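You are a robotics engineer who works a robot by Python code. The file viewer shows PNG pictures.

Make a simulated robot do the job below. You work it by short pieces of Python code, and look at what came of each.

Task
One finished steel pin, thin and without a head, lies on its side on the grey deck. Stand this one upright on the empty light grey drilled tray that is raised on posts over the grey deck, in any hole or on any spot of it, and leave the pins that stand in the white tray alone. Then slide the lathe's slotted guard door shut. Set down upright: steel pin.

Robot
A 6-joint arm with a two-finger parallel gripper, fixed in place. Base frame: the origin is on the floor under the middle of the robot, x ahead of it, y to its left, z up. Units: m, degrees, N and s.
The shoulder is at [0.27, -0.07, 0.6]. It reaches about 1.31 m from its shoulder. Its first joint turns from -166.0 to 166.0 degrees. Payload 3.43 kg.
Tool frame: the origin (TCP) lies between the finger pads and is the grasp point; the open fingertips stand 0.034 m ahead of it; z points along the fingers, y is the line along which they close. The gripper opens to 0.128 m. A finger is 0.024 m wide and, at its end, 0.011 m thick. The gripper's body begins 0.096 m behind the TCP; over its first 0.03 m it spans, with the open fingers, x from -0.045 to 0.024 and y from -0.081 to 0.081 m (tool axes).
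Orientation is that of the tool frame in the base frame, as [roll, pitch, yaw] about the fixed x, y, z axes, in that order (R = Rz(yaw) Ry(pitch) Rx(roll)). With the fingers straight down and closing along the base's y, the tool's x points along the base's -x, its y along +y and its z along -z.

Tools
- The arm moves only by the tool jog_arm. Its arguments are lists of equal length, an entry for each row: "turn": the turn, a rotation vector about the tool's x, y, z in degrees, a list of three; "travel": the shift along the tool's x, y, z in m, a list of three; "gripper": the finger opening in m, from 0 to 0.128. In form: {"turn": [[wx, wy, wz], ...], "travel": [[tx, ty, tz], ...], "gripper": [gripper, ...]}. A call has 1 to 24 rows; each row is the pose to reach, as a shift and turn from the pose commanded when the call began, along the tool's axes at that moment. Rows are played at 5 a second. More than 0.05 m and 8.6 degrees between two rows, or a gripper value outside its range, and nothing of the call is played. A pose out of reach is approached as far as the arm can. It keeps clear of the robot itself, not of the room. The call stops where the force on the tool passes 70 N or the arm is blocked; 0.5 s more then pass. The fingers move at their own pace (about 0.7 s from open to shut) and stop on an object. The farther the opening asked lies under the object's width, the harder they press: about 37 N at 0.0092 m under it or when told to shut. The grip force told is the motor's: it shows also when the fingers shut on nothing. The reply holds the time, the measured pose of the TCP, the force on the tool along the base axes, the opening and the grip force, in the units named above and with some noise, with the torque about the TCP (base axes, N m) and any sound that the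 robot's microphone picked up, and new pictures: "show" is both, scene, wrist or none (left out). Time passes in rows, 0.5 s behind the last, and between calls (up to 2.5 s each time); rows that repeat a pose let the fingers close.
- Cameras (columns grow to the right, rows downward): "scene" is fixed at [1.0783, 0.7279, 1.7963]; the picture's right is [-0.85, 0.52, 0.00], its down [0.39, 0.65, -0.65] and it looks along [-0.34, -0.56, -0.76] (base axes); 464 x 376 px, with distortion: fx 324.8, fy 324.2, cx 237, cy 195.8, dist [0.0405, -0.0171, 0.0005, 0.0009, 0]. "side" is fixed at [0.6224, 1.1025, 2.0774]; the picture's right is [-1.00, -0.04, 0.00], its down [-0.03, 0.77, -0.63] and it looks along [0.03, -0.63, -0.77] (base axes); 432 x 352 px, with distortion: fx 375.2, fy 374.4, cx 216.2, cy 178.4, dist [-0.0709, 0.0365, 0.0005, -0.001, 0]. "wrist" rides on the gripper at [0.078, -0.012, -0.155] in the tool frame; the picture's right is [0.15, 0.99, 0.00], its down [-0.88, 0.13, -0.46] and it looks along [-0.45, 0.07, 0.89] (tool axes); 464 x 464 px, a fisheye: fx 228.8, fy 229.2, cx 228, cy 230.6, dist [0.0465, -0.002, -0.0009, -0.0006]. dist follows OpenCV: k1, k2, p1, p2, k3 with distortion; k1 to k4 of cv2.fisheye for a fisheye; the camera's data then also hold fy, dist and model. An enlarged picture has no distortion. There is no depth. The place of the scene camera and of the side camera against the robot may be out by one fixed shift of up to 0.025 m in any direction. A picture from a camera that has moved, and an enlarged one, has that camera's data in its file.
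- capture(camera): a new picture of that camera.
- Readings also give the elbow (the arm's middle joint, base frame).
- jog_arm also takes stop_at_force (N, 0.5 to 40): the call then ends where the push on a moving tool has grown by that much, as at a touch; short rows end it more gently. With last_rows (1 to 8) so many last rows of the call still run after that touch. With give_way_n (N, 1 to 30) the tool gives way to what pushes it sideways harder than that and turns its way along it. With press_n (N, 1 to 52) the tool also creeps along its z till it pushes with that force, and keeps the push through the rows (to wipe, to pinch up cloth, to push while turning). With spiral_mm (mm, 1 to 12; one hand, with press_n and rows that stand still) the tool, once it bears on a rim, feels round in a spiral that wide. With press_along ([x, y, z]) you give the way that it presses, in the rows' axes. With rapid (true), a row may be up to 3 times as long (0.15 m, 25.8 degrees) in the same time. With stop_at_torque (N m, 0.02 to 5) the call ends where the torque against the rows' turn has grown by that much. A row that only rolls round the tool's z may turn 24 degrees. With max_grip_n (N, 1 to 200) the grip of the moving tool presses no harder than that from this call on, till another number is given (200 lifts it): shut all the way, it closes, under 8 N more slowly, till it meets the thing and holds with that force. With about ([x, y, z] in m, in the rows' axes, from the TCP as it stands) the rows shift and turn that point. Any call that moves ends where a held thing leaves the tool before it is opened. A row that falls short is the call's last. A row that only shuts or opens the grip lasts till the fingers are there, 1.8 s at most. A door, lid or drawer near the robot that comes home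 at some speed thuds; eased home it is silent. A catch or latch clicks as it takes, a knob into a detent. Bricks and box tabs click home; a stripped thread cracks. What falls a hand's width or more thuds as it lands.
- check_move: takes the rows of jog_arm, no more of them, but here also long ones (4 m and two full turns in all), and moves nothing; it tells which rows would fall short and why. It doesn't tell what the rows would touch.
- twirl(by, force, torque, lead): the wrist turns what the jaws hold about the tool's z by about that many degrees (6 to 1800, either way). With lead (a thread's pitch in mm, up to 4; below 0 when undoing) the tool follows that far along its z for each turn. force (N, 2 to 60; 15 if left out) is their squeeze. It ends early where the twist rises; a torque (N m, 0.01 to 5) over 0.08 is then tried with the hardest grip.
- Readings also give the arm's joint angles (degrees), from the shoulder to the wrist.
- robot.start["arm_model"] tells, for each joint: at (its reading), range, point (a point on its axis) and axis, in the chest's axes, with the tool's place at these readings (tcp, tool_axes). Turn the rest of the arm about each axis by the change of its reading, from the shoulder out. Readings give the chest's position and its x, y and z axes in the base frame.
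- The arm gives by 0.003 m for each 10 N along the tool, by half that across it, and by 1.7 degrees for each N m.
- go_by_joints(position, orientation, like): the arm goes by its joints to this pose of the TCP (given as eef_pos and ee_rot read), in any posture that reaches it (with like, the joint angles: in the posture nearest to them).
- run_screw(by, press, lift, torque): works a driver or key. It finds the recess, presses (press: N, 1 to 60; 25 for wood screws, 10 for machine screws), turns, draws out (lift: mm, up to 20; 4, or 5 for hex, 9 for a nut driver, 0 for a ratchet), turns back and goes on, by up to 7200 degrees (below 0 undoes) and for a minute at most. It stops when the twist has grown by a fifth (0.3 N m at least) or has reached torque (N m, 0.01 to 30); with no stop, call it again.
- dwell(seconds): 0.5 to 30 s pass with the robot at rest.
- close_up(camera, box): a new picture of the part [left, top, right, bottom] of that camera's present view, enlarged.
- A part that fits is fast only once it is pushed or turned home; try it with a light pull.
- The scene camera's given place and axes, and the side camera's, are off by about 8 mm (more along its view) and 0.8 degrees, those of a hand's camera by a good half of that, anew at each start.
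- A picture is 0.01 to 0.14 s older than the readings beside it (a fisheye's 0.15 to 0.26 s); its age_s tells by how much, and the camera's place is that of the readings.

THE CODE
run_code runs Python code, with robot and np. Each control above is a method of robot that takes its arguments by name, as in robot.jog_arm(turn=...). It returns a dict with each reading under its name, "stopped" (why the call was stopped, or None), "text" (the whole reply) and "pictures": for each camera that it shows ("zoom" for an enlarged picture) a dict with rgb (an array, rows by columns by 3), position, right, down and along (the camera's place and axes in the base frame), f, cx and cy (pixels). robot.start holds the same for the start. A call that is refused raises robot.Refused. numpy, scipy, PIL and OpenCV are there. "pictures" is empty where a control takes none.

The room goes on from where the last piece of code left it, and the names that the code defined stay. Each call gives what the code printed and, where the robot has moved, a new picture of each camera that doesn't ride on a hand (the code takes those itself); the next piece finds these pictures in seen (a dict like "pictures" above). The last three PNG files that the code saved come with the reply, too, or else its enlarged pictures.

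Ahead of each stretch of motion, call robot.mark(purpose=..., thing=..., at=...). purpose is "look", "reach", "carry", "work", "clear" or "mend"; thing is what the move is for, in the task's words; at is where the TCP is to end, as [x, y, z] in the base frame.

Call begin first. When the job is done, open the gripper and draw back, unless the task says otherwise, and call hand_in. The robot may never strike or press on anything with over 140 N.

Request:
begin()

```text
The code runs in /workdir/runs/start0.
t: 0.0
eef_pos: [0.6542, 0.1987, 1.1366]
ee_rot: [-180.0, -0.2, 180.0]
force: [0.5, 0.0, 0.0]
moment: [0.01, 0.01, -0.02]
grip_width: 0.1281
grasp_force: 0.0
joint angles: [-35.1, -1.7, 0.0, 70.8, 0.0, 110.9, 35.1]
elbow: [0.293, -0.0545, 1.1726]
chest position: [0.2705, -0.0003, 0.5987]
chest axes: [[1.0, 0.0002, -0.0014], [-0.0002, 1.0, 0.0002], [0.0014, -0.0002, 1.0]]
at 0 s; pictures: scene, side
```

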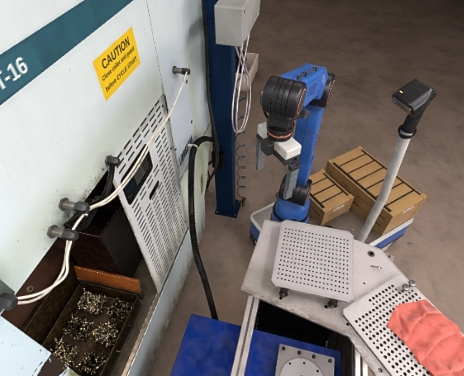

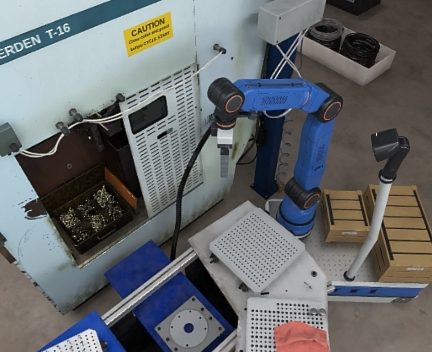

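```python
from PIL import Image
import cv2, json
print({k:(v if k not in('pictures',) else list(v)) for k,v in robot.start.items()})
def save(p,name,s=1):
    im=Image.fromarray(np.asarray(p['rgb']).astype('uint8'))
    if s!=1: im=im.resize((int(im.width*s),int(im.height*s)),Image.LANCZOS)
    im.save(name)
sc=robot.capture(camera='scene')['pictures']['scene']
sd=robot.capture(camera='side')['pictures']['side']
wr=robot.capture(camera='wrist')['pictures']['wrist']
for p in (sc,sd,wr): print({k:v for k,v in p.items() if k!='rgb'})
save(sc,'sc.png',2.5);save(sd,'sd.png',2.5);save(wr,'wr.png',2)
```

```text
{'stopped': None, 'text': 't: 0.0\neef_pos: [0.6542, 0.1987, 1.1366]\nee_rot: [-180.0, -0.2, 180.0]\nforce: [0.5, 0.0, 0.0]\nmoment: [0.01, 0.01, -0.02]\ngrip_width: 0.1281\ngrasp_force: 0.0\njoint angles: [-35.1, -1.7, 0.0, 70.8, 0.0, 110.9, 35.1]\nelbow: [0.293, -0.0545, 1.1726]\nchest position: [0.2705, -0.0003, 0.5987]\nchest axes: [[1.0, 0.0002, -0.0014], [-0.0002, 1.0, 0.0002], [0.0014, -0.0002, 1.0]]', 't': 0.0, 'eef_pos': [0.6542, 0.1987, 1.1366], 'ee_rot': [-180.0, -0.2, 180.0], 'force': [0.5, 0.0, 0.0], 'moment': [0.01, 0.01, -0.02], 'grip_width': 0.1281, 'grasp_force': 0.0, 'joint angles': [-35.1, -1.7, 0.0, 70.8, 0.0, 110.9, 35.1], 'elbow': [0.293, -0.0545, 1.1726], 'chest position': [0.2705, -0.0003, 0.5987], 'chest axes': [[1.0, 0.0002, -0.0014], [-0.0002, 1.0, 0.0002], [0.0014, -0.0002, 1.0]], 'pictures': ['scene', 'wrist', 'side'], 'arm_model': {'at': [-35.14, -1.68, 0.0, 70.78, -0.02, 110.88, 35.12], 'range': [[-164.0, 164.0], [-84.0, 118.0], [0.0, 0.0], [2.0, 147.0], [-164.0, 164.0], [-115.0, 115.0], [-172.0, 172.0]], 'point': [[-0.0006, -0.0699, -0.1634], [-0.0008, -0.0699, 0.0016], [-0.0052, -0.0728, 0.1732], [0.0213, -0.0537, 0.5751], [0.1273, 0.021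, 0.6728], [0.3804, 0.1993, 0.7914], [0.3806, 0.1993, 0.7214]], 'axis': [[0.0014, -0.0002, -1.0], [-0.5755, 0.8178, -0.0009], [0.0, 0.0, 0.0], [-0.5755, 0.8178, -0.0009], [0.7635, 0.5377, 0.3577], [-0.5754, 0.8178, -0.0012], [0.0018, -0.0002, -1.0]], 'slides': [False, False, False, False, False, False, False], 'tcp': [0.3809, 0.1993, 0.5404], 'tool_axes': [[-1.0, -0.0003, -0.0018], [-0.0003, 1.0, -0.0002], [0.0018, -0.0002, -1.0]]}}
{'position': array([1.0783, 0.7279, 1.7963]), 'right': array([-0.8546,  0.5193,  0.    ]), 'down': array([ 0.3932,  0.6471, -0.6532]), 'along': array([-0.3392, -0.5582, -0.7572]), 'f': 324.8, 'cx': 237.0, 'cy': 195.8, 'fy': 324.2, 'dist': array([ 0.0405, -0.0171,  0.0005,  0.0009,  0.    ]), 'model': 'radial', 'age_s': 0.041}
{'position': array([0.6224, 1.1025, 2.0774]), 'right': array([-0.9991, -0.0423,  0.    ]), 'down': array([-0.0327,  0.7738, -0.6326]), 'along': array([ 0.0267, -0.632 , -0.7745]), 'f': 375.2, 'cx': 216.2, 'cy': 178.4, 'fy': 374.4, 'dist': array([-0.0709,  0.0365,  0.0005, -0.001 ,  0.    ]), 'model': 'radial', 'age_s': 0.018}
{'position': array([0.5756, 0.1877, 1.2902]), 'right': array([-1.475e-01,  9.891e-01, -1.000e-04]), 'down': array([0.8809, 0.1314, 0.4547]), 'along': array([ 0.4497,  0.0669, -0.8907]), 'f': 228.8, 'cx': 228.0, 'cy': 230.6, 'fy': 229.2, 'dist': array([ 0.0465, -0.002 , -0.0009, -0.0006]), 'model': 'fisheye', 'age_s': 0.222}
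at 0 s; pictures: sc.png, sd.png, wr.png
```

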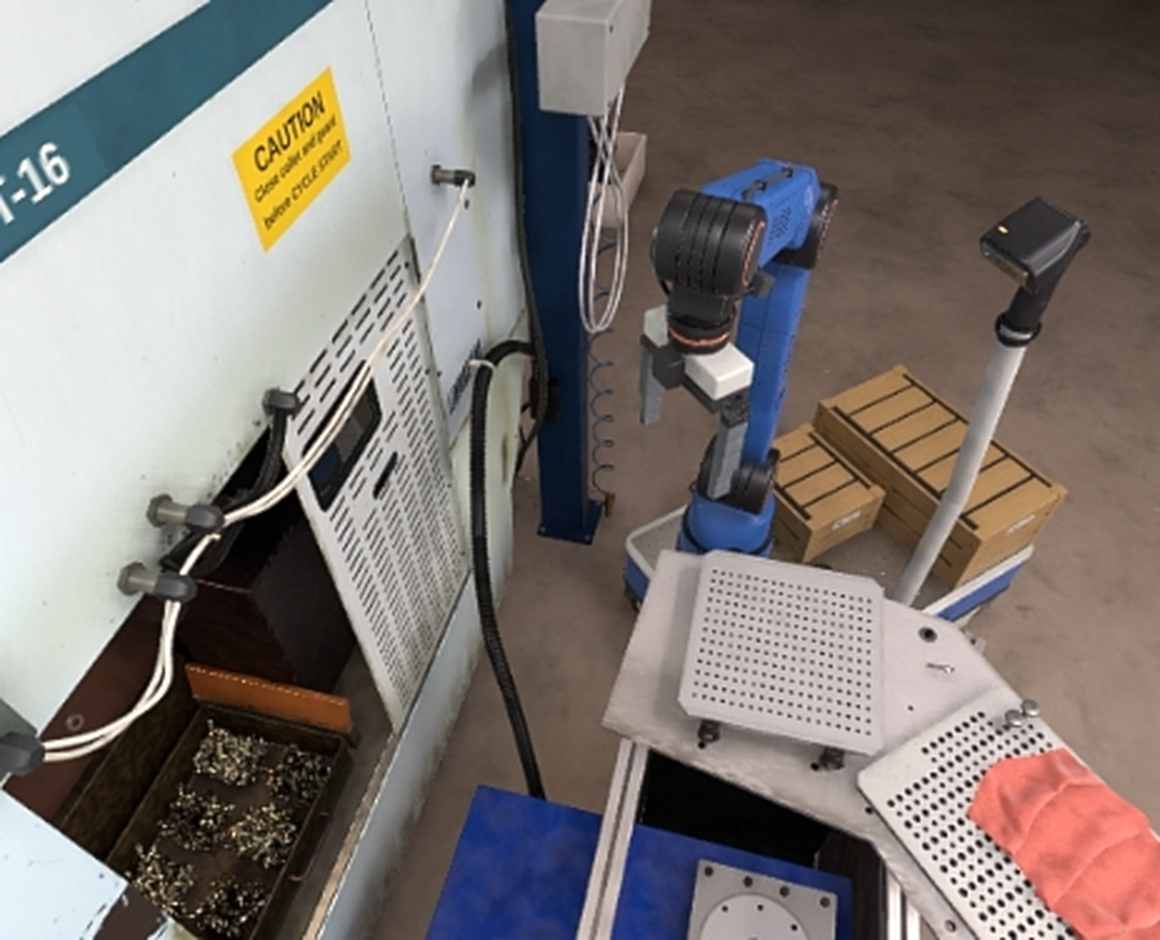

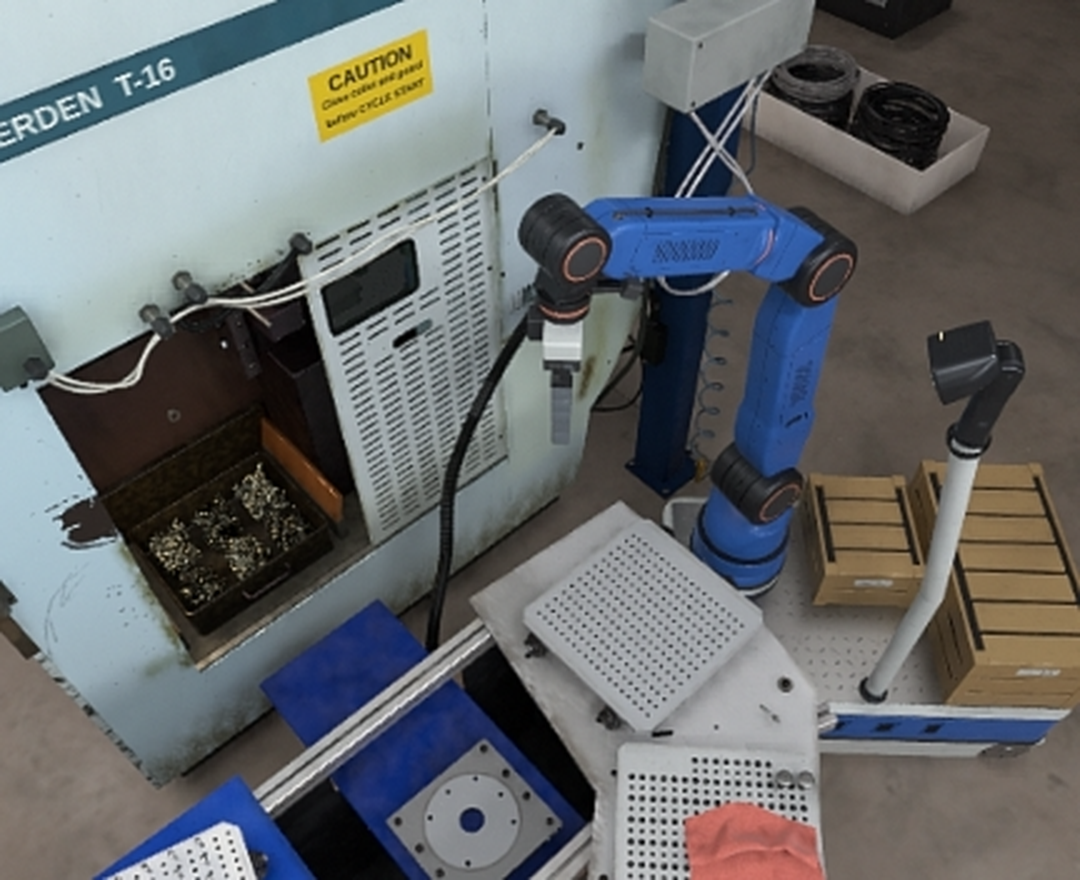

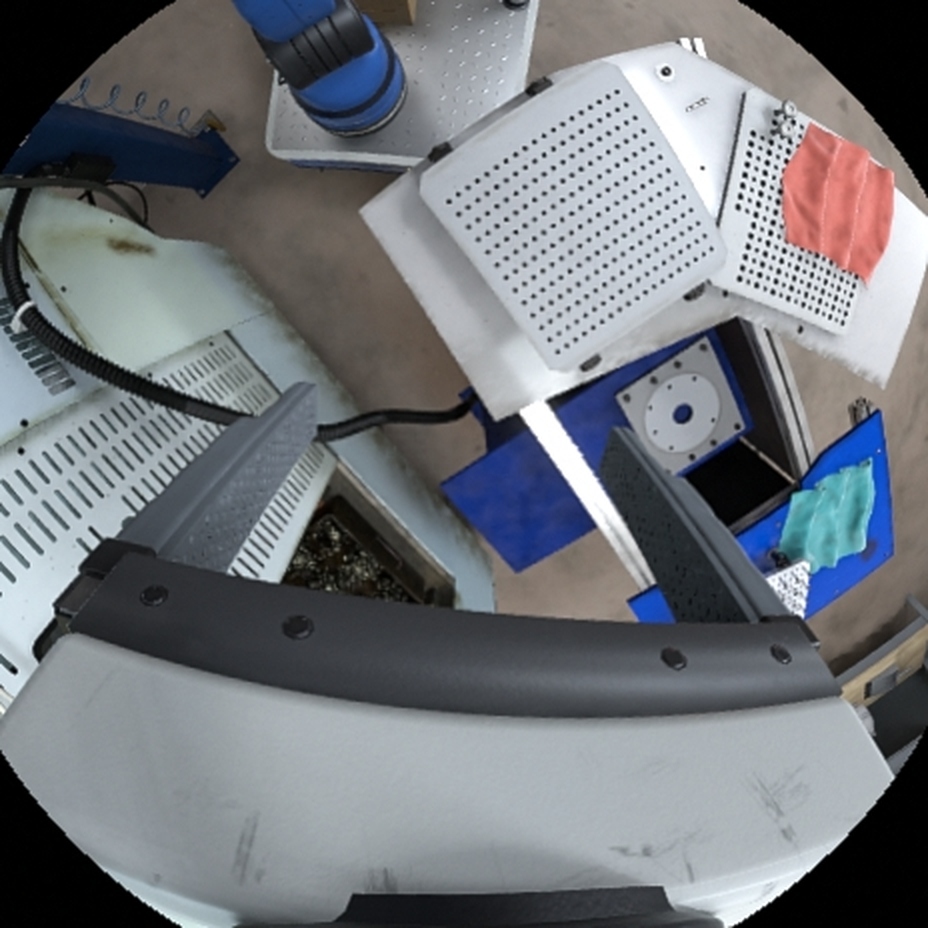

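```python
def zoom(cam,box,name,s=1):
    r=robot.close_up(camera=cam,box=box); p=r['pictures']['zoom']; save(p,name,s); 
    print(name,p['rgb'].shape,{k:v for k,v in p.items() if k!='rgb'}); return p
z1=zoom('scene',[345,235,425,305],'z1.png',2)
z2=zoom('side',[275,255,345,325],'z2.png',2)
z3=zoom('wrist',[320,20,400,100],'z3.png',2)
```

```text
z1.png (380, 464, 3) {'position': array([1.0783, 0.7279, 1.7963]), 'right': array([-0.8546,  0.5193,  0.    ]), 'down': array([ 0.3932,  0.6471, -0.6532]), 'along': array([-0.3392, -0.5582, -0.7572]), 'f': 1771.7, 'cx': -565.8, 'cy': -211.1, 'age_s': 0.041}
z2.png (349, 432, 3) {'position': array([0.6224, 1.1025, 2.0774]), 'right': array([-0.9991, -0.0423,  0.    ]), 'down': array([-0.0327,  0.7738, -0.6326]), 'along': array([ 0.0267, -0.632 , -0.7745]), 'f': 1812.1, 'cx': -243.6, 'cy': -372.4, 'age_s': 0.018}
z3.png (464, 464, 3) {'position': array([0.5756, 0.1877, 1.2902]), 'right': array([-1.475e-01,  9.891e-01, -1.000e-04]), 'down': array([0.8809, 0.1314, 0.4547]), 'along': array([ 0.4497,  0.0669, -0.8907]), 'f': 276.9, 'cx': -130.1, 'cy': 593.6, 'age_s': 0.222}
at 0 s; pictures: z1.png, z2.png, z3.png
```

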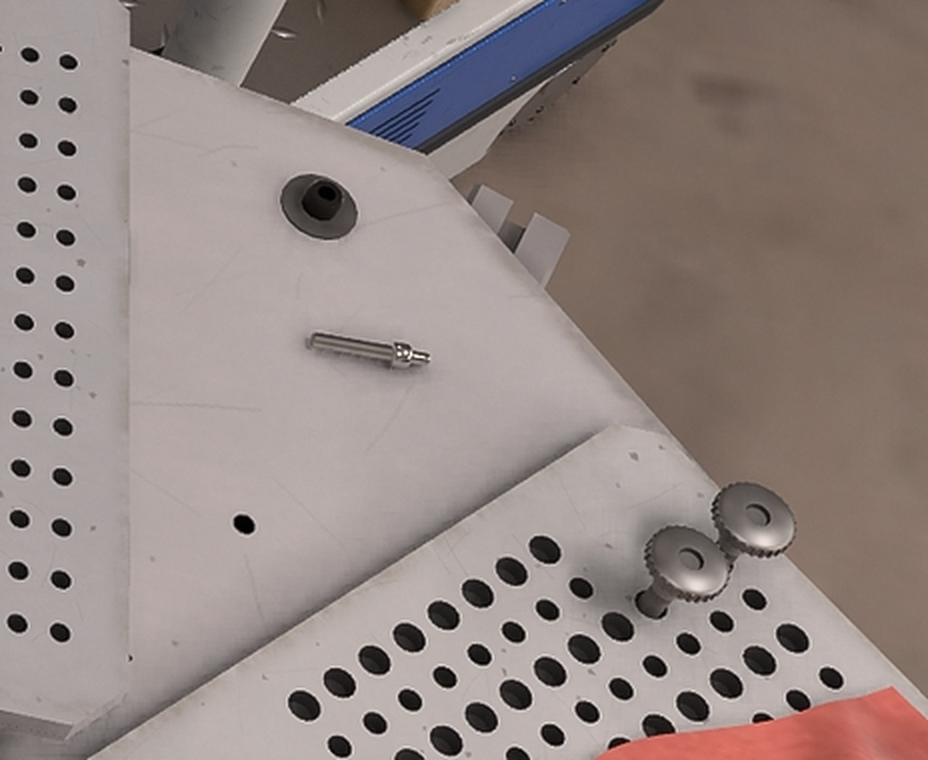

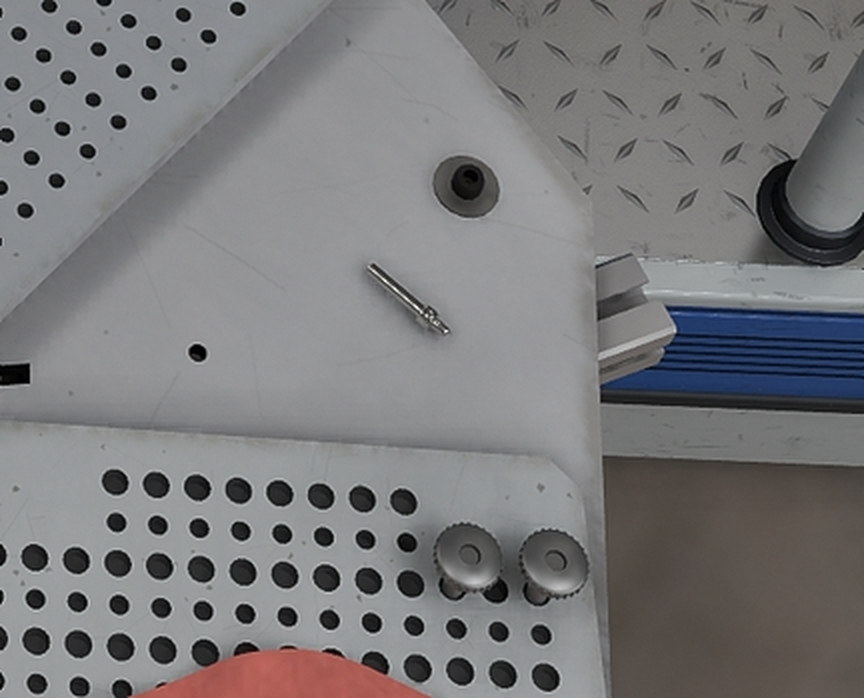

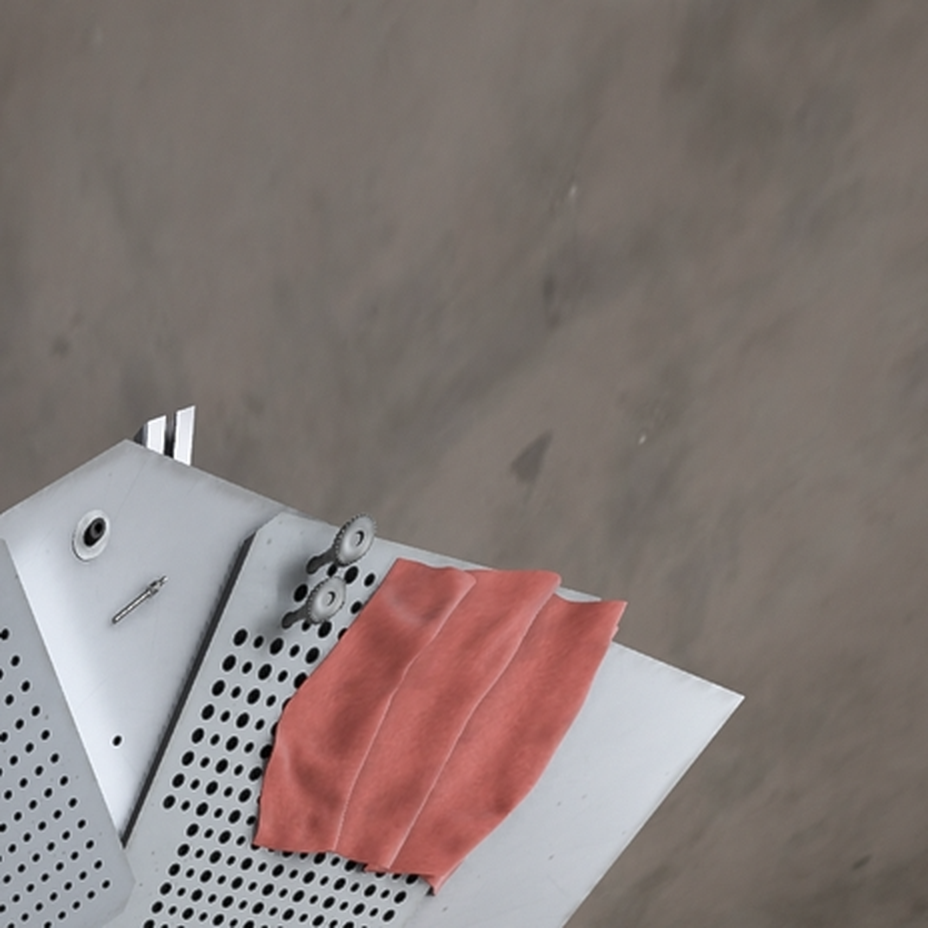

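```python
z4=zoom('scene',[361,255,391,279],'z4.png',2)
z5=zoom('side',[293,274,323,298],'z5.png',2)
z6=zoom('wrist',[338,42,358,62],'z6.png',2)
```

```text
z4.png (380, 464, 3) {'position': array([1.0783, 0.7279, 1.7963]), 'right': array([-0.8546,  0.5193,  0.    ]), 'down': array([ 0.3932,  0.6471, -0.6532]), 'along': array([-0.3392, -0.5582, -0.7572]), 'f': 5086.7, 'cx': -1923.8, 'cy': -916.5, 'age_s': 0.041}
z5.png (349, 432, 3) {'position': array([0.6224, 1.1025, 2.0774]), 'right': array([-0.9991, -0.0423,  0.    ]), 'down': array([-0.0327,  0.7738, -0.6326]), 'along': array([ 0.0267, -0.632 , -0.7745]), 'f': 5260.3, 'cx': -1085.4, 'cy': -1352.2, 'age_s': 0.018}
z6.png (464, 464, 3) {'position': array([0.5756, 0.1877, 1.2902]), 'right': array([-1.475e-01,  9.891e-01, -1.000e-04]), 'down': array([0.8809, 0.1314, 0.4547]), 'along': array([ 0.4497,  0.0669, -0.8907]), 'f': 1730.9, 'cx': -1013.4, 'cy': 2079.3, 'age_s': 0.222}
at 0 s; pictures: z4.png, z5.png, z6.png
```

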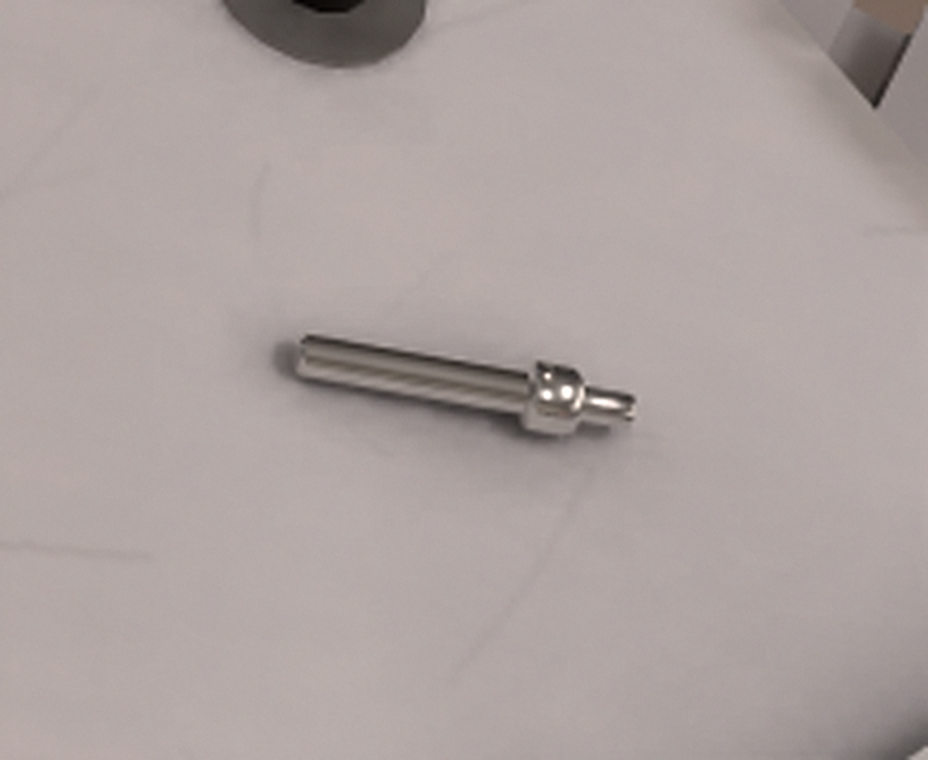

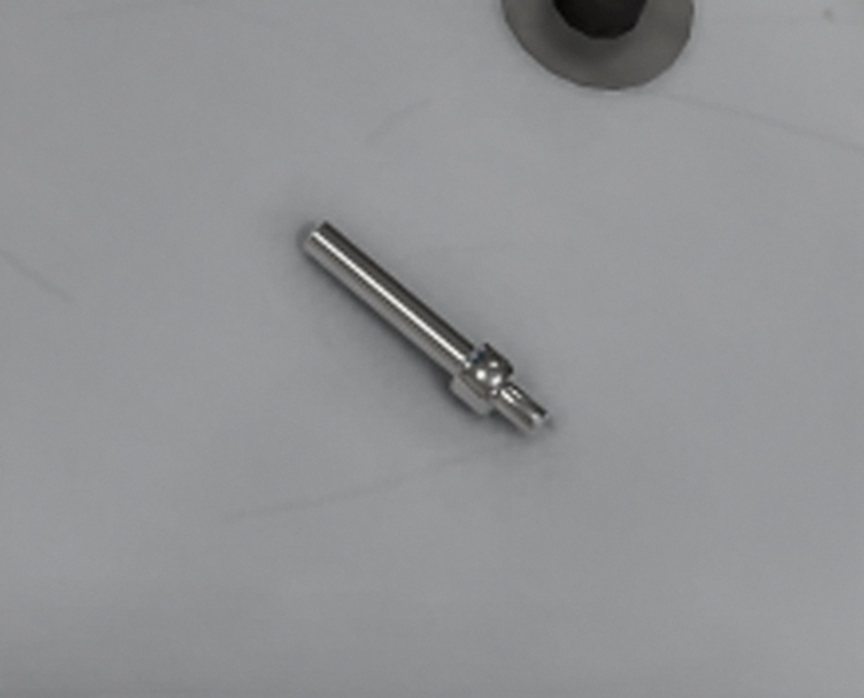

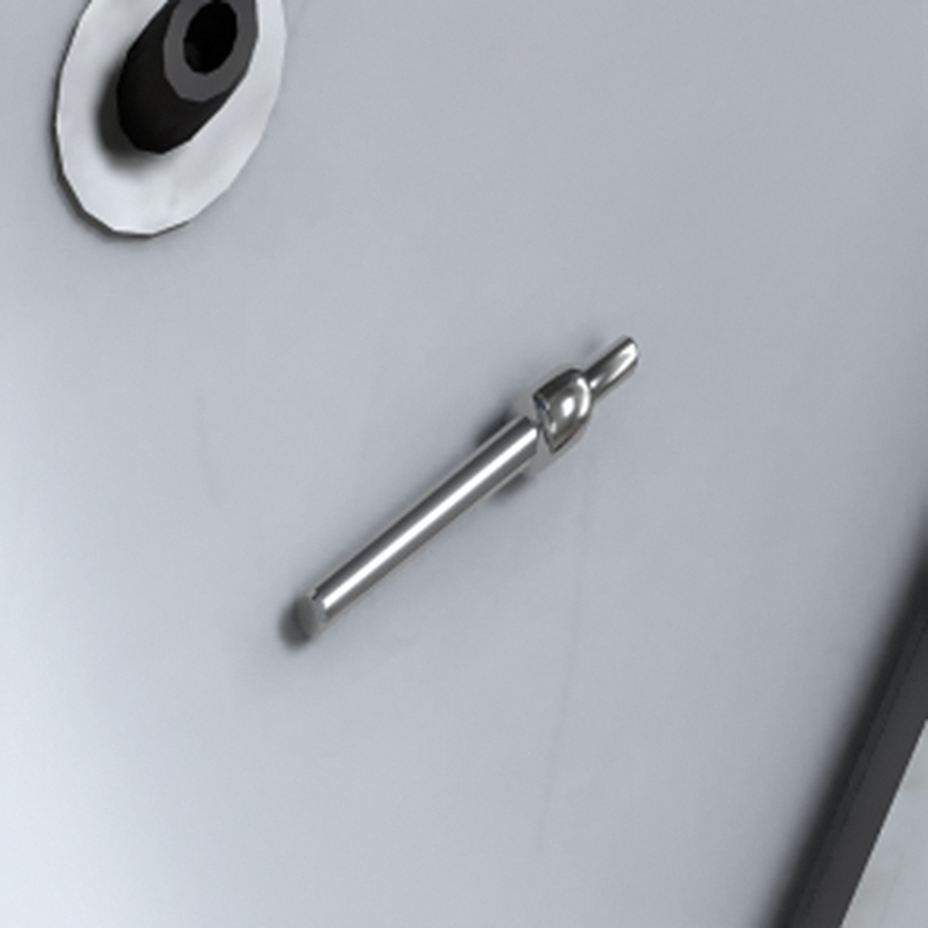

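```python
t1=zoom('scene',[262,212,362,312],'t1.png',2)
t2=zoom('side',[202,200,312,300],'t2.png',2)
t3=zoom('wrist',[205,25,370,190],'t3.png',2)
```

```text
t1.png (380, 464, 3) {'position': array([1.0783, 0.7279, 1.7963]), 'right': array([-0.8546,  0.5193,  0.    ]), 'down': array([ 0.3932,  0.6471, -0.6532]), 'along': array([-0.3392, -0.5582, -0.7572]), 'f': 1239.1, 'cx': -52.4, 'cy': -61.6, 'age_s': 0.041}
t2.png (349, 432, 3) {'position': array([0.6224, 1.1025, 2.0774]), 'right': array([-0.9991, -0.0423,  0.    ]), 'down': array([-0.0327,  0.7738, -0.6326]), 'along': array([ 0.0267, -0.632 , -0.7745]), 'f': 1289.8, 'cx': 73.7, 'cy': -74.4, 'age_s': 0.018}
t3.png (464, 464, 3) {'position': array([0.5756, 0.1877, 1.2902]), 'right': array([-1.475e-01,  9.891e-01, -1.000e-04]), 'down': array([0.8809, 0.1314, 0.4547]), 'along': array([ 0.4497,  0.0669, -0.8907]), 'f': 377.1, 'cx': 72.9, 'cy': 531.4, 'age_s': 0.222}
at 0 s; pictures: t1.png, t2.png, t3.png
```

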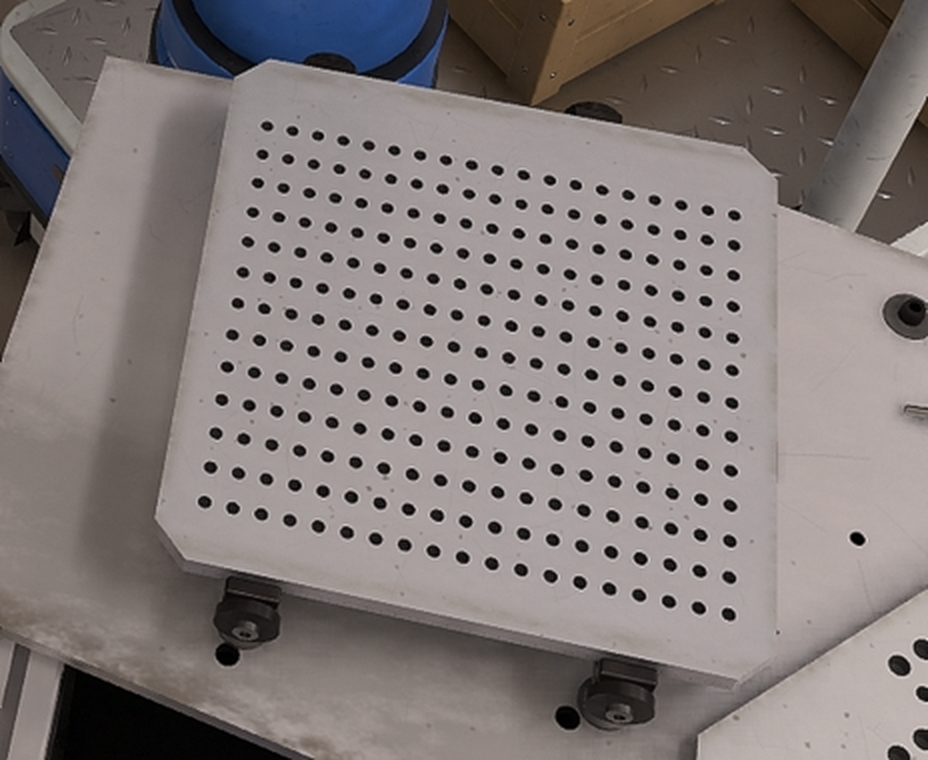

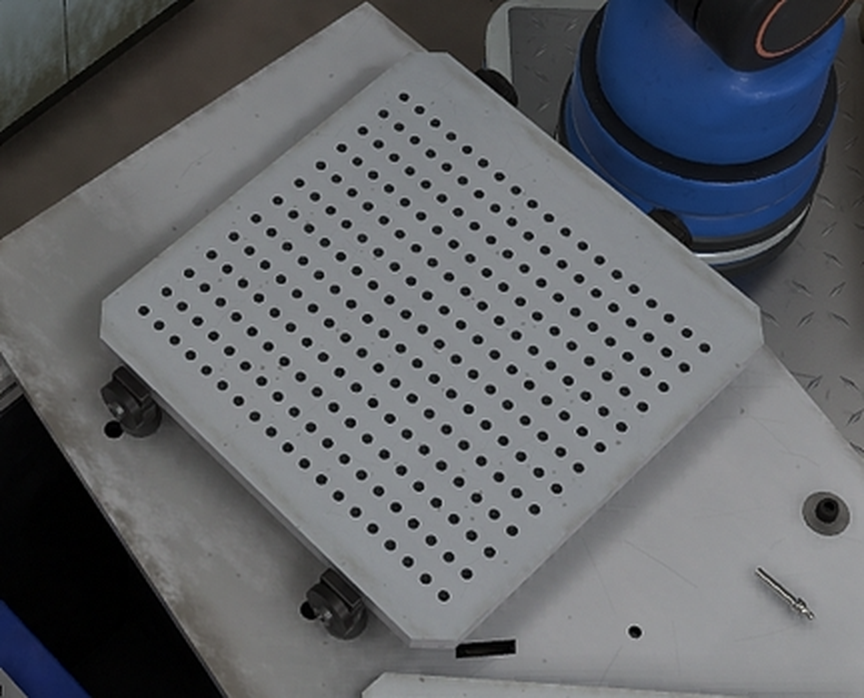

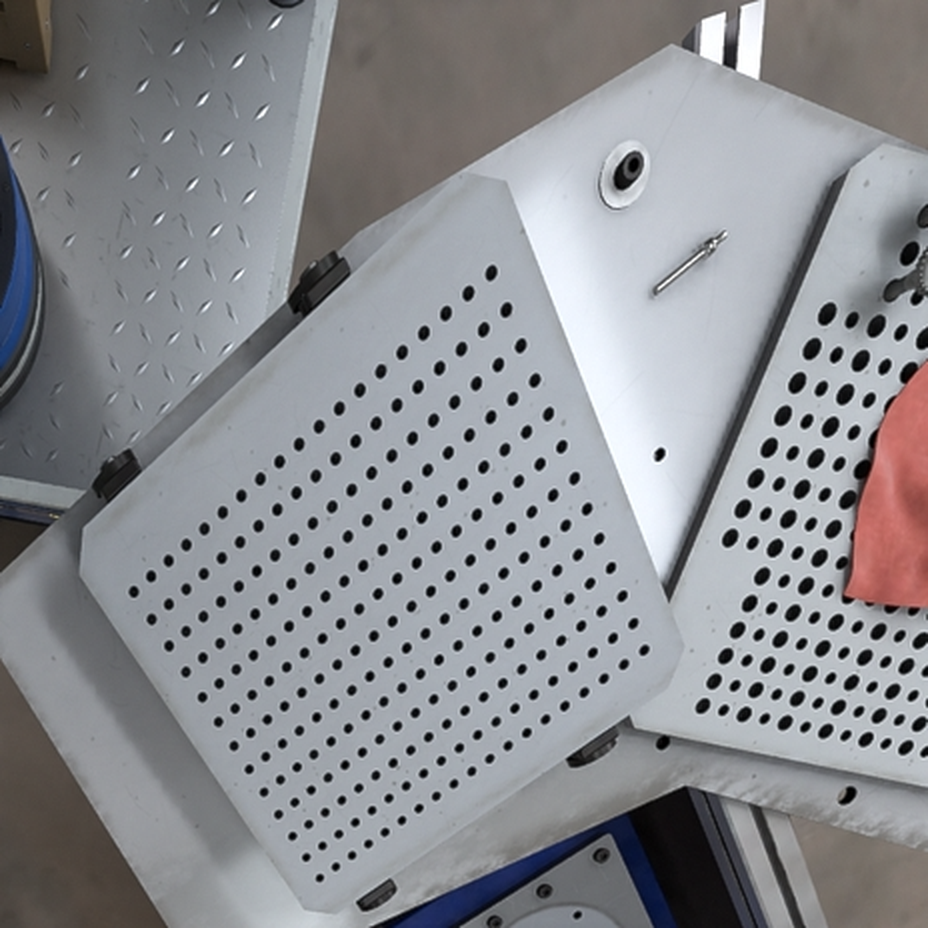

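```python
from scipy.spatial.transform import Rotation as Rot
from scipy.optimize import least_squares
from scipy import ndimage as ndi
np.set_printoptions(precision=4,suppress=True,linewidth=150)
def Rc(p): 
    M=np.stack([p['right'],p['down'],p['along']],1); U,_,V=np.linalg.svd(M); return U@V
def nrm(p,uv):
    uv=np.atleast_2d(np.array(uv,float))
    if 'dist' in p and p.get('model')=='fisheye':
        K=np.array([[p['f'],0,p['cx']],[0,p['fy'],p['cy']],[0,0,1]]); xy=cv2.fisheye.undistortPoints(uv[None],K,np.array(p['dist']))[0]
    elif 'dist' in p:
        K=np.array([[p['f'],0,p['cx']],[0,p['fy'],p['cy']],[0,0,1]]); xy=cv2.undistortPoints(uv[:,None],K,np.array(p['dist']))[:,0]
    else: xy=(uv-[p['cx'],p['cy']])/p['f']
    d=np.c_[xy,np.ones(len(xy))]; return d/np.linalg.norm(d,axis=1)[:,None]
def ray(p,uv): return np.array(p['position']), (Rc(p)@nrm(p,uv)[0])
def tri(rays):
    A=np.zeros((3,3));b=np.zeros(3)
    for o,d in rays:
        M=np.eye(3)-np.outer(d,d);A+=M;b+=M@o
    x=np.linalg.solve(A,b)
    return x,np.array([np.linalg.norm(np.cross(x-o,d)) for o,d in rays])
def h(uv,s=2): return (np.array(uv,float)+.5)/s-.5
def blob(g,uv,r):
    u,v=uv
    for it in range(4):
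        x0,x1=int(round(u))-int(r)-1,int(round(u))+int(r)+2;y0,y1=int(round(v))-int(r)-1,int(round(v))+int(r)+2
        if x0<0 or y0<0 or x1>g.shape[1] or y1>g.shape[0]: return None
        P=g[y0:y1,x0:x1];Y,X=np.mgrid[y0:y1,x0:x1]
        m=(X-u)**2+(Y-v)**2<=r*r
        bg=np.percentile(P[m],75);lo=P[m].min()
        w=np.clip((bg*0.85-P)/(bg*0.85-lo),0,1)*m
        u,v=(w*X).sum()/w.sum(),(w*Y).sum()/w.sum()
    return np.array([u,v])
IJ=np.array([(i,j) for i in range(19) for j in range(13)],float)
def grid(p,corners,r=4):
    g=p['rgb'].astype(float).mean(2)
    H=cv2.getPerspectiveTransform(np.float32([[0,0],[18,0],[18,12],[0,12]]),np.float32(h(corners)))
    uv=cv2.perspectiveTransform(IJ[None],H)[0]
    uv=np.array([blob(g,q,r) for q in uv])
    H,_=cv2.findHomography(IJ,uv)
    e=cv2.perspectiveTransform(IJ[None],H)[0]-uv
    print('rms',e.std(0),abs(e).max())
    return uv
g1=grid(t1,[(267,126),(734,215),(728,614),(204,502)],5)
g2=grid(t2,[(404,97),(705,348),(443,595),(143,310)],5)
g3=grid(t3,[(133,592),(491,272),(644,650),(319,878)],5)
for k in (0,12,18*13,18*13+12):
    print(IJ[k],tri([ray(t1,g1[k]),ray(t2,g2[k]),ray(t3,g3[k])]),tri([ray(t1,g1[k]),ray(t2,g2[k])]))
print('pin',tri([ray(z4,h((301,356))),ray(z5,h((314,234))),ray(z6,h((308,616)))]))
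print('pin',tri([ray(z4,h((634,408))),ray(z5,h((541,423))),ray(z6,h((631,347)))]))
```

```text
rms [0.0317 0.0348] 0.10651742915376872
rms [0.0363 0.0425] 0.11976287966618315
rms [0.0276 0.0277] 0.0805744068735521
[0. 0.] (array([0.5108, 0.1734, 0.6999]), array([0.0025, 0.0129, 0.0152])) (array([0.4967, 0.1621, 0.6796]), array([0.0017, 0.0017]))
[ 0. 12.] (array([0.6729, 0.3403, 0.7173]), array([0.0008, 0.0161, 0.0165])) (array([0.6587, 0.327 , 0.6829]), array([0.0017, 0.0017]))
[18.  0.] (array([0.3334, 0.3492, 0.7019]), array([0.0026, 0.0103, 0.0093])) (array([0.3195, 0.3378, 0.6813]), array([0.0023, 0.0023]))
[18. 12.] (array([0.4978, 0.5129, 0.7155]), array([0.003 , 0.0136, 0.012 ])) (array([0.4821, 0.5026, 0.6854]), array([0.002, 0.002]))
pin (array([0.3071, 0.4666, 0.6529]), array([0.0039, 0.0114, 0.0095]))
pin (array([0.2788, 0.4947, 0.6567]), array([0.0048, 0.011 , 0.0088]))
at 0 s; pictures: none, as the robot has not moved
```

```python
d1=zoom('scene',[60,85,260,305],'d1.png',2)
d2=zoom('side',[90,55,230,225],'d2.png',2)
d3=zoom('side',[0,90,180,280],'d3.png',2)
```

```text
d1.png (380, 464, 3) {'position': array([1.0783, 0.7279, 1.7963]), 'right': array([-0.8546,  0.5193,  0.    ]), 'down': array([ 0.3932,  0.6471, -0.6532]), 'along': array([-0.3392, -0.5582, -0.7572]), 'f': 562.8, 'cx': 364.0, 'cy': 191.5, 'age_s': 0.041}
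d2.png (349, 432, 3) {'position': array([0.6224, 1.1025, 2.0774]), 'right': array([-0.9991, -0.0423,  0.    ]), 'down': array([-0.0327,  0.7738, -0.6326]), 'along': array([ 0.0267, -0.632 , -0.7745]), 'f': 760.1, 'cx': 331.4, 'cy': 254.0, 'age_s': 0.018}
d3.png (349, 432, 3) {'position': array([0.6224, 1.1025, 2.0774]), 'right': array([-0.9991, -0.0423,  0.    ]), 'down': array([-0.0327,  0.7738, -0.6326]), 'along': array([ 0.0267, -0.632 , -0.7745]), 'f': 673.4, 'cx': 412.0, 'cy': 162.6, 'age_s': 0.018}
at 0 s; pictures: d1.png, d2.png, d3.png
```

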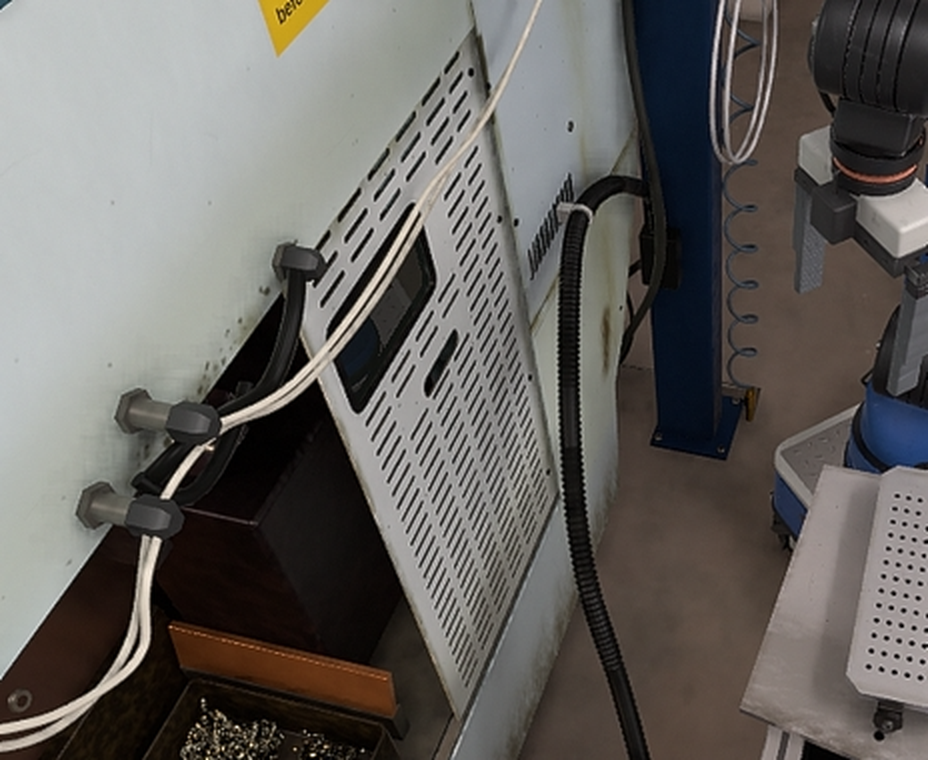

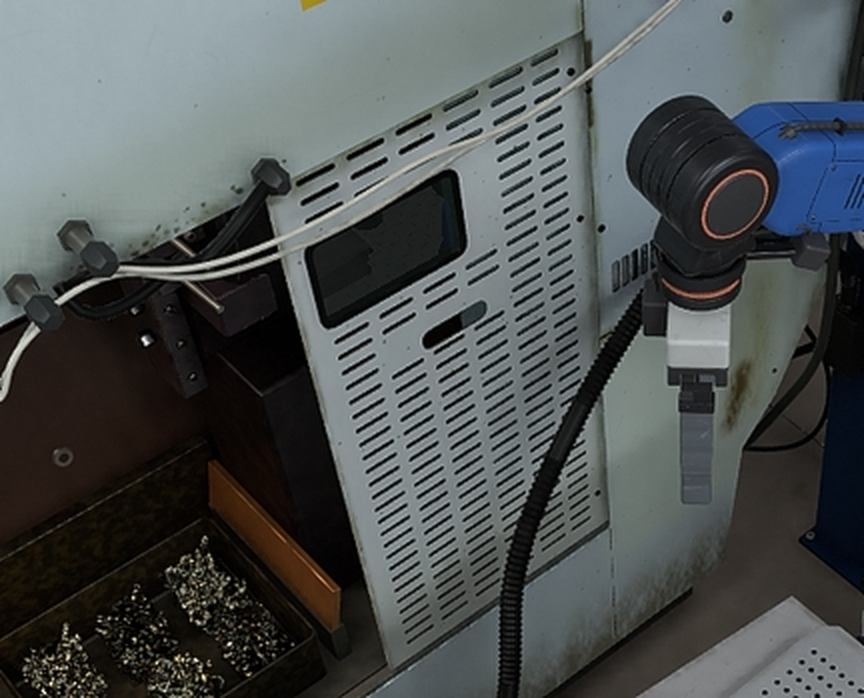

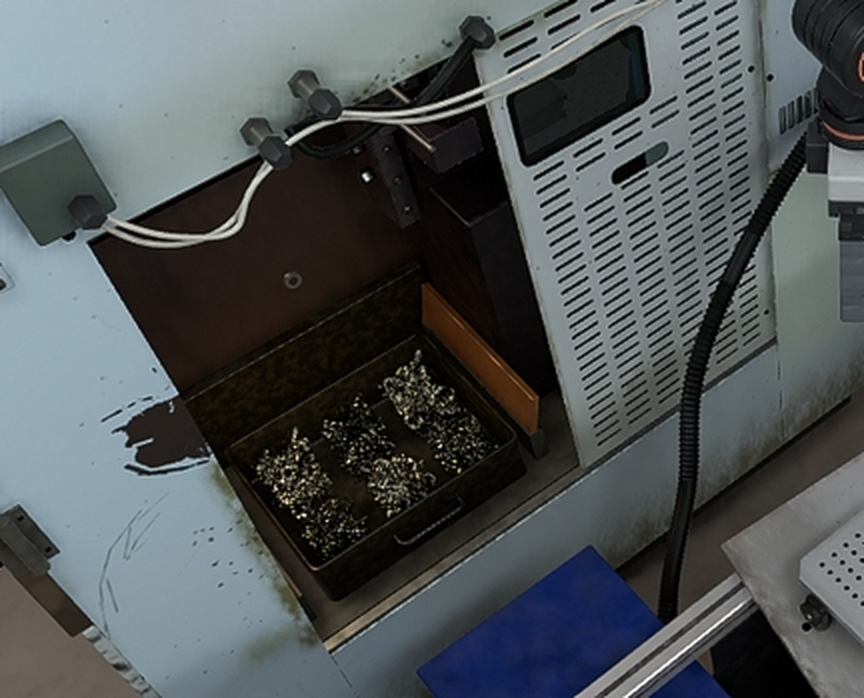

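```python
d4=zoom('scene',[125,160,185,210],'d4.png',2)
d5=zoom('side',[140,112,195,157],'d5.png',2)
d6=zoom('wrist',[0,150,170,350],'d6.png',2)
```

```text
d4.png (380, 464, 3) {'position': array([1.0783, 0.7279, 1.7963]), 'right': array([-0.8546,  0.5193,  0.    ]), 'down': array([ 0.3932,  0.6471, -0.6532]), 'along': array([-0.3392, -0.5582, -0.7572]), 'f': 2468.1, 'cx': 853.2, 'cy': 271.9, 'age_s': 0.041}
d5.png (349, 432, 3) {'position': array([0.6224, 1.1025, 2.0774]), 'right': array([-0.9991, -0.0423,  0.    ]), 'down': array([-0.0327,  0.7738, -0.6326]), 'along': array([ 0.0267, -0.632 , -0.7745]), 'f': 2886.5, 'cx': 591.9, 'cy': 514.2, 'age_s': 0.018}
d6.png (464, 464, 3) {'position': array([0.5756, 0.1877, 1.2902]), 'right': array([-0.1475,  0.9891, -0.0001]), 'down': array([0.8809, 0.1314, 0.4547]), 'along': array([ 0.4497,  0.0669, -0.8907]), 'f': 335.2, 'cx': 548.3, 'cy': 178.2, 'age_s': 0.222}
at 0 s; pictures: d4.png, d5.png, d6.png
```

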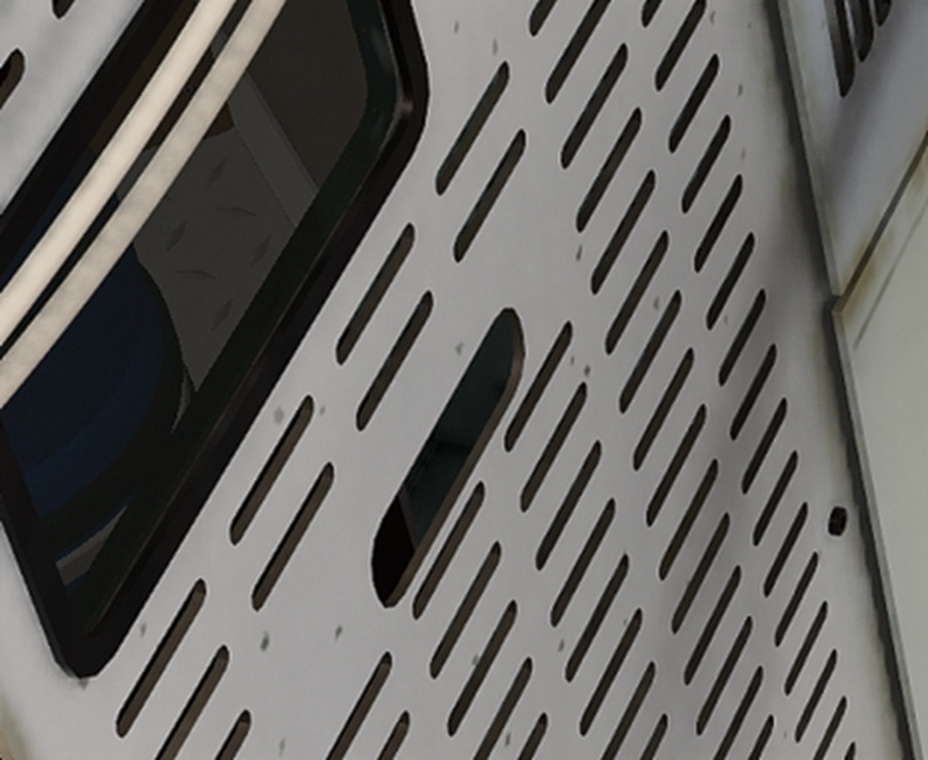

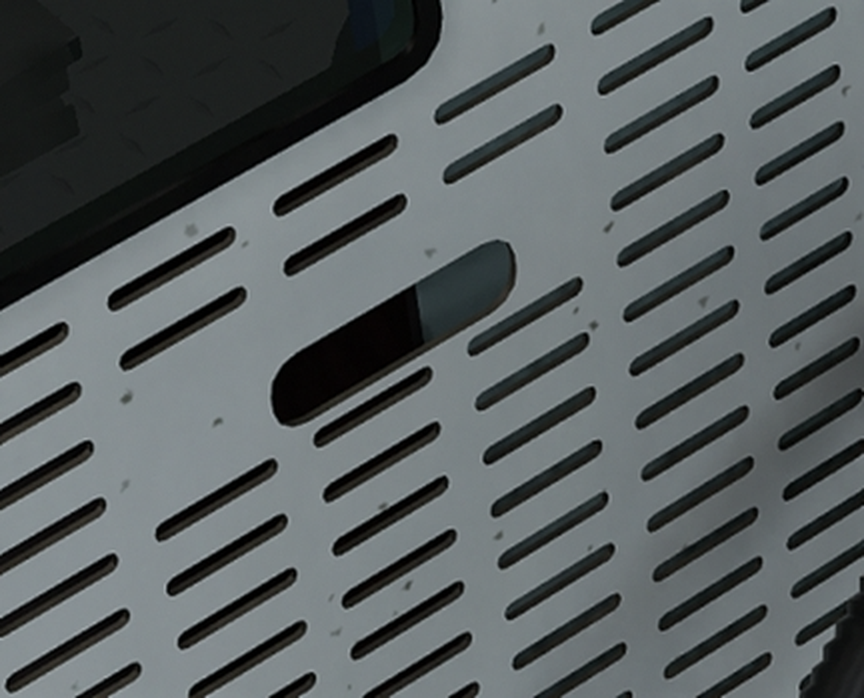

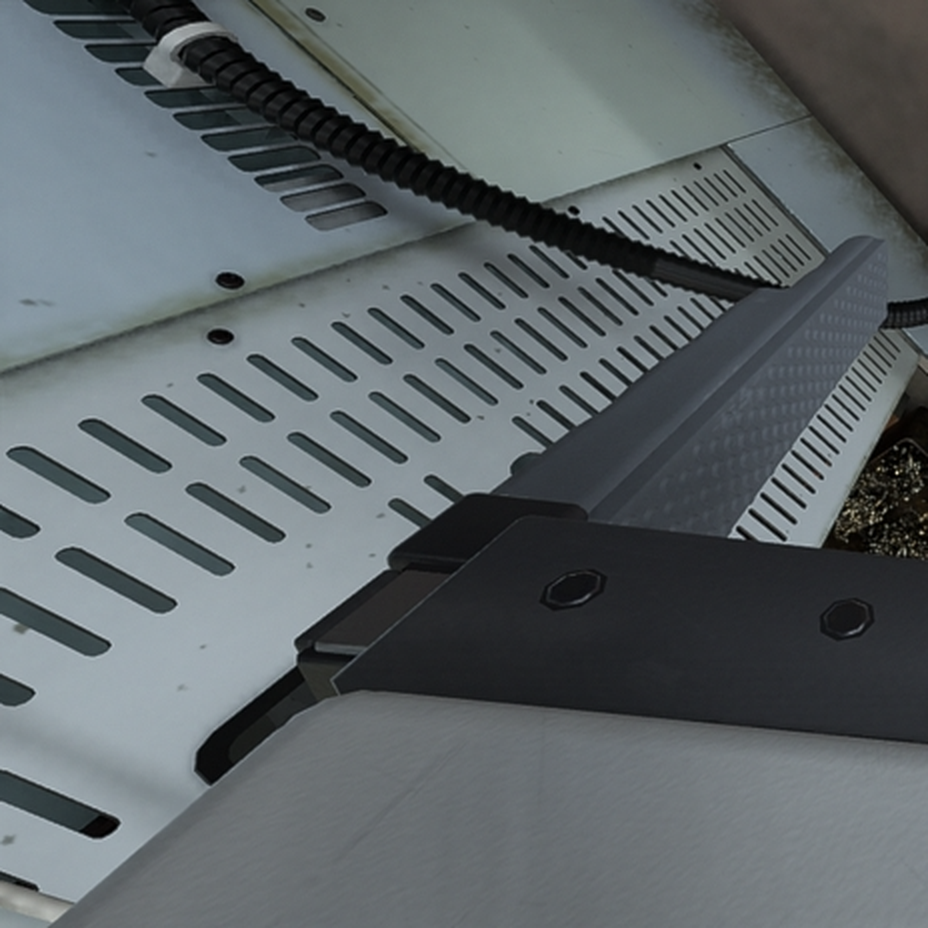

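```python
f1=zoom('scene',[235,110,325,205],'f1.png',2)
f2=zoom('side',[195,105,265,185],'f2.png',2)
f3=zoom('side',[150,50,230,130],'f3.png',2)
```

```text
f1.png (380, 464, 3) {'position': array([1.0783, 0.7279, 1.7963]), 'right': array([-0.8546,  0.5193,  0.    ]), 'down': array([ 0.3932,  0.6471, -0.6532]), 'along': array([-0.3392, -0.5582, -0.7572]), 'f': 1300.3, 'cx': 60.4, 'cy': 343.2, 'age_s': 0.041}
f2.png (349, 432, 3) {'position': array([0.6224, 1.1025, 2.0774]), 'right': array([-0.9991, -0.0423,  0.    ]), 'down': array([-0.0327,  0.7738, -0.6326]), 'along': array([ 0.0267, -0.632 , -0.7745]), 'f': 1629.5, 'cx': 155.6, 'cy': 320.7, 'age_s': 0.018}
f3.png (349, 432, 3) {'position': array([0.6224, 1.1025, 2.0774]), 'right': array([-0.9991, -0.0423,  0.    ]), 'down': array([-0.0327,  0.7738, -0.6326]), 'along': array([ 0.0267, -0.632 , -0.7745]), 'f': 1609.3, 'cx': 329.2, 'cy': 557.5, 'age_s': 0.018}
at 0 s; pictures: f1.png, f2.png, f3.png
```

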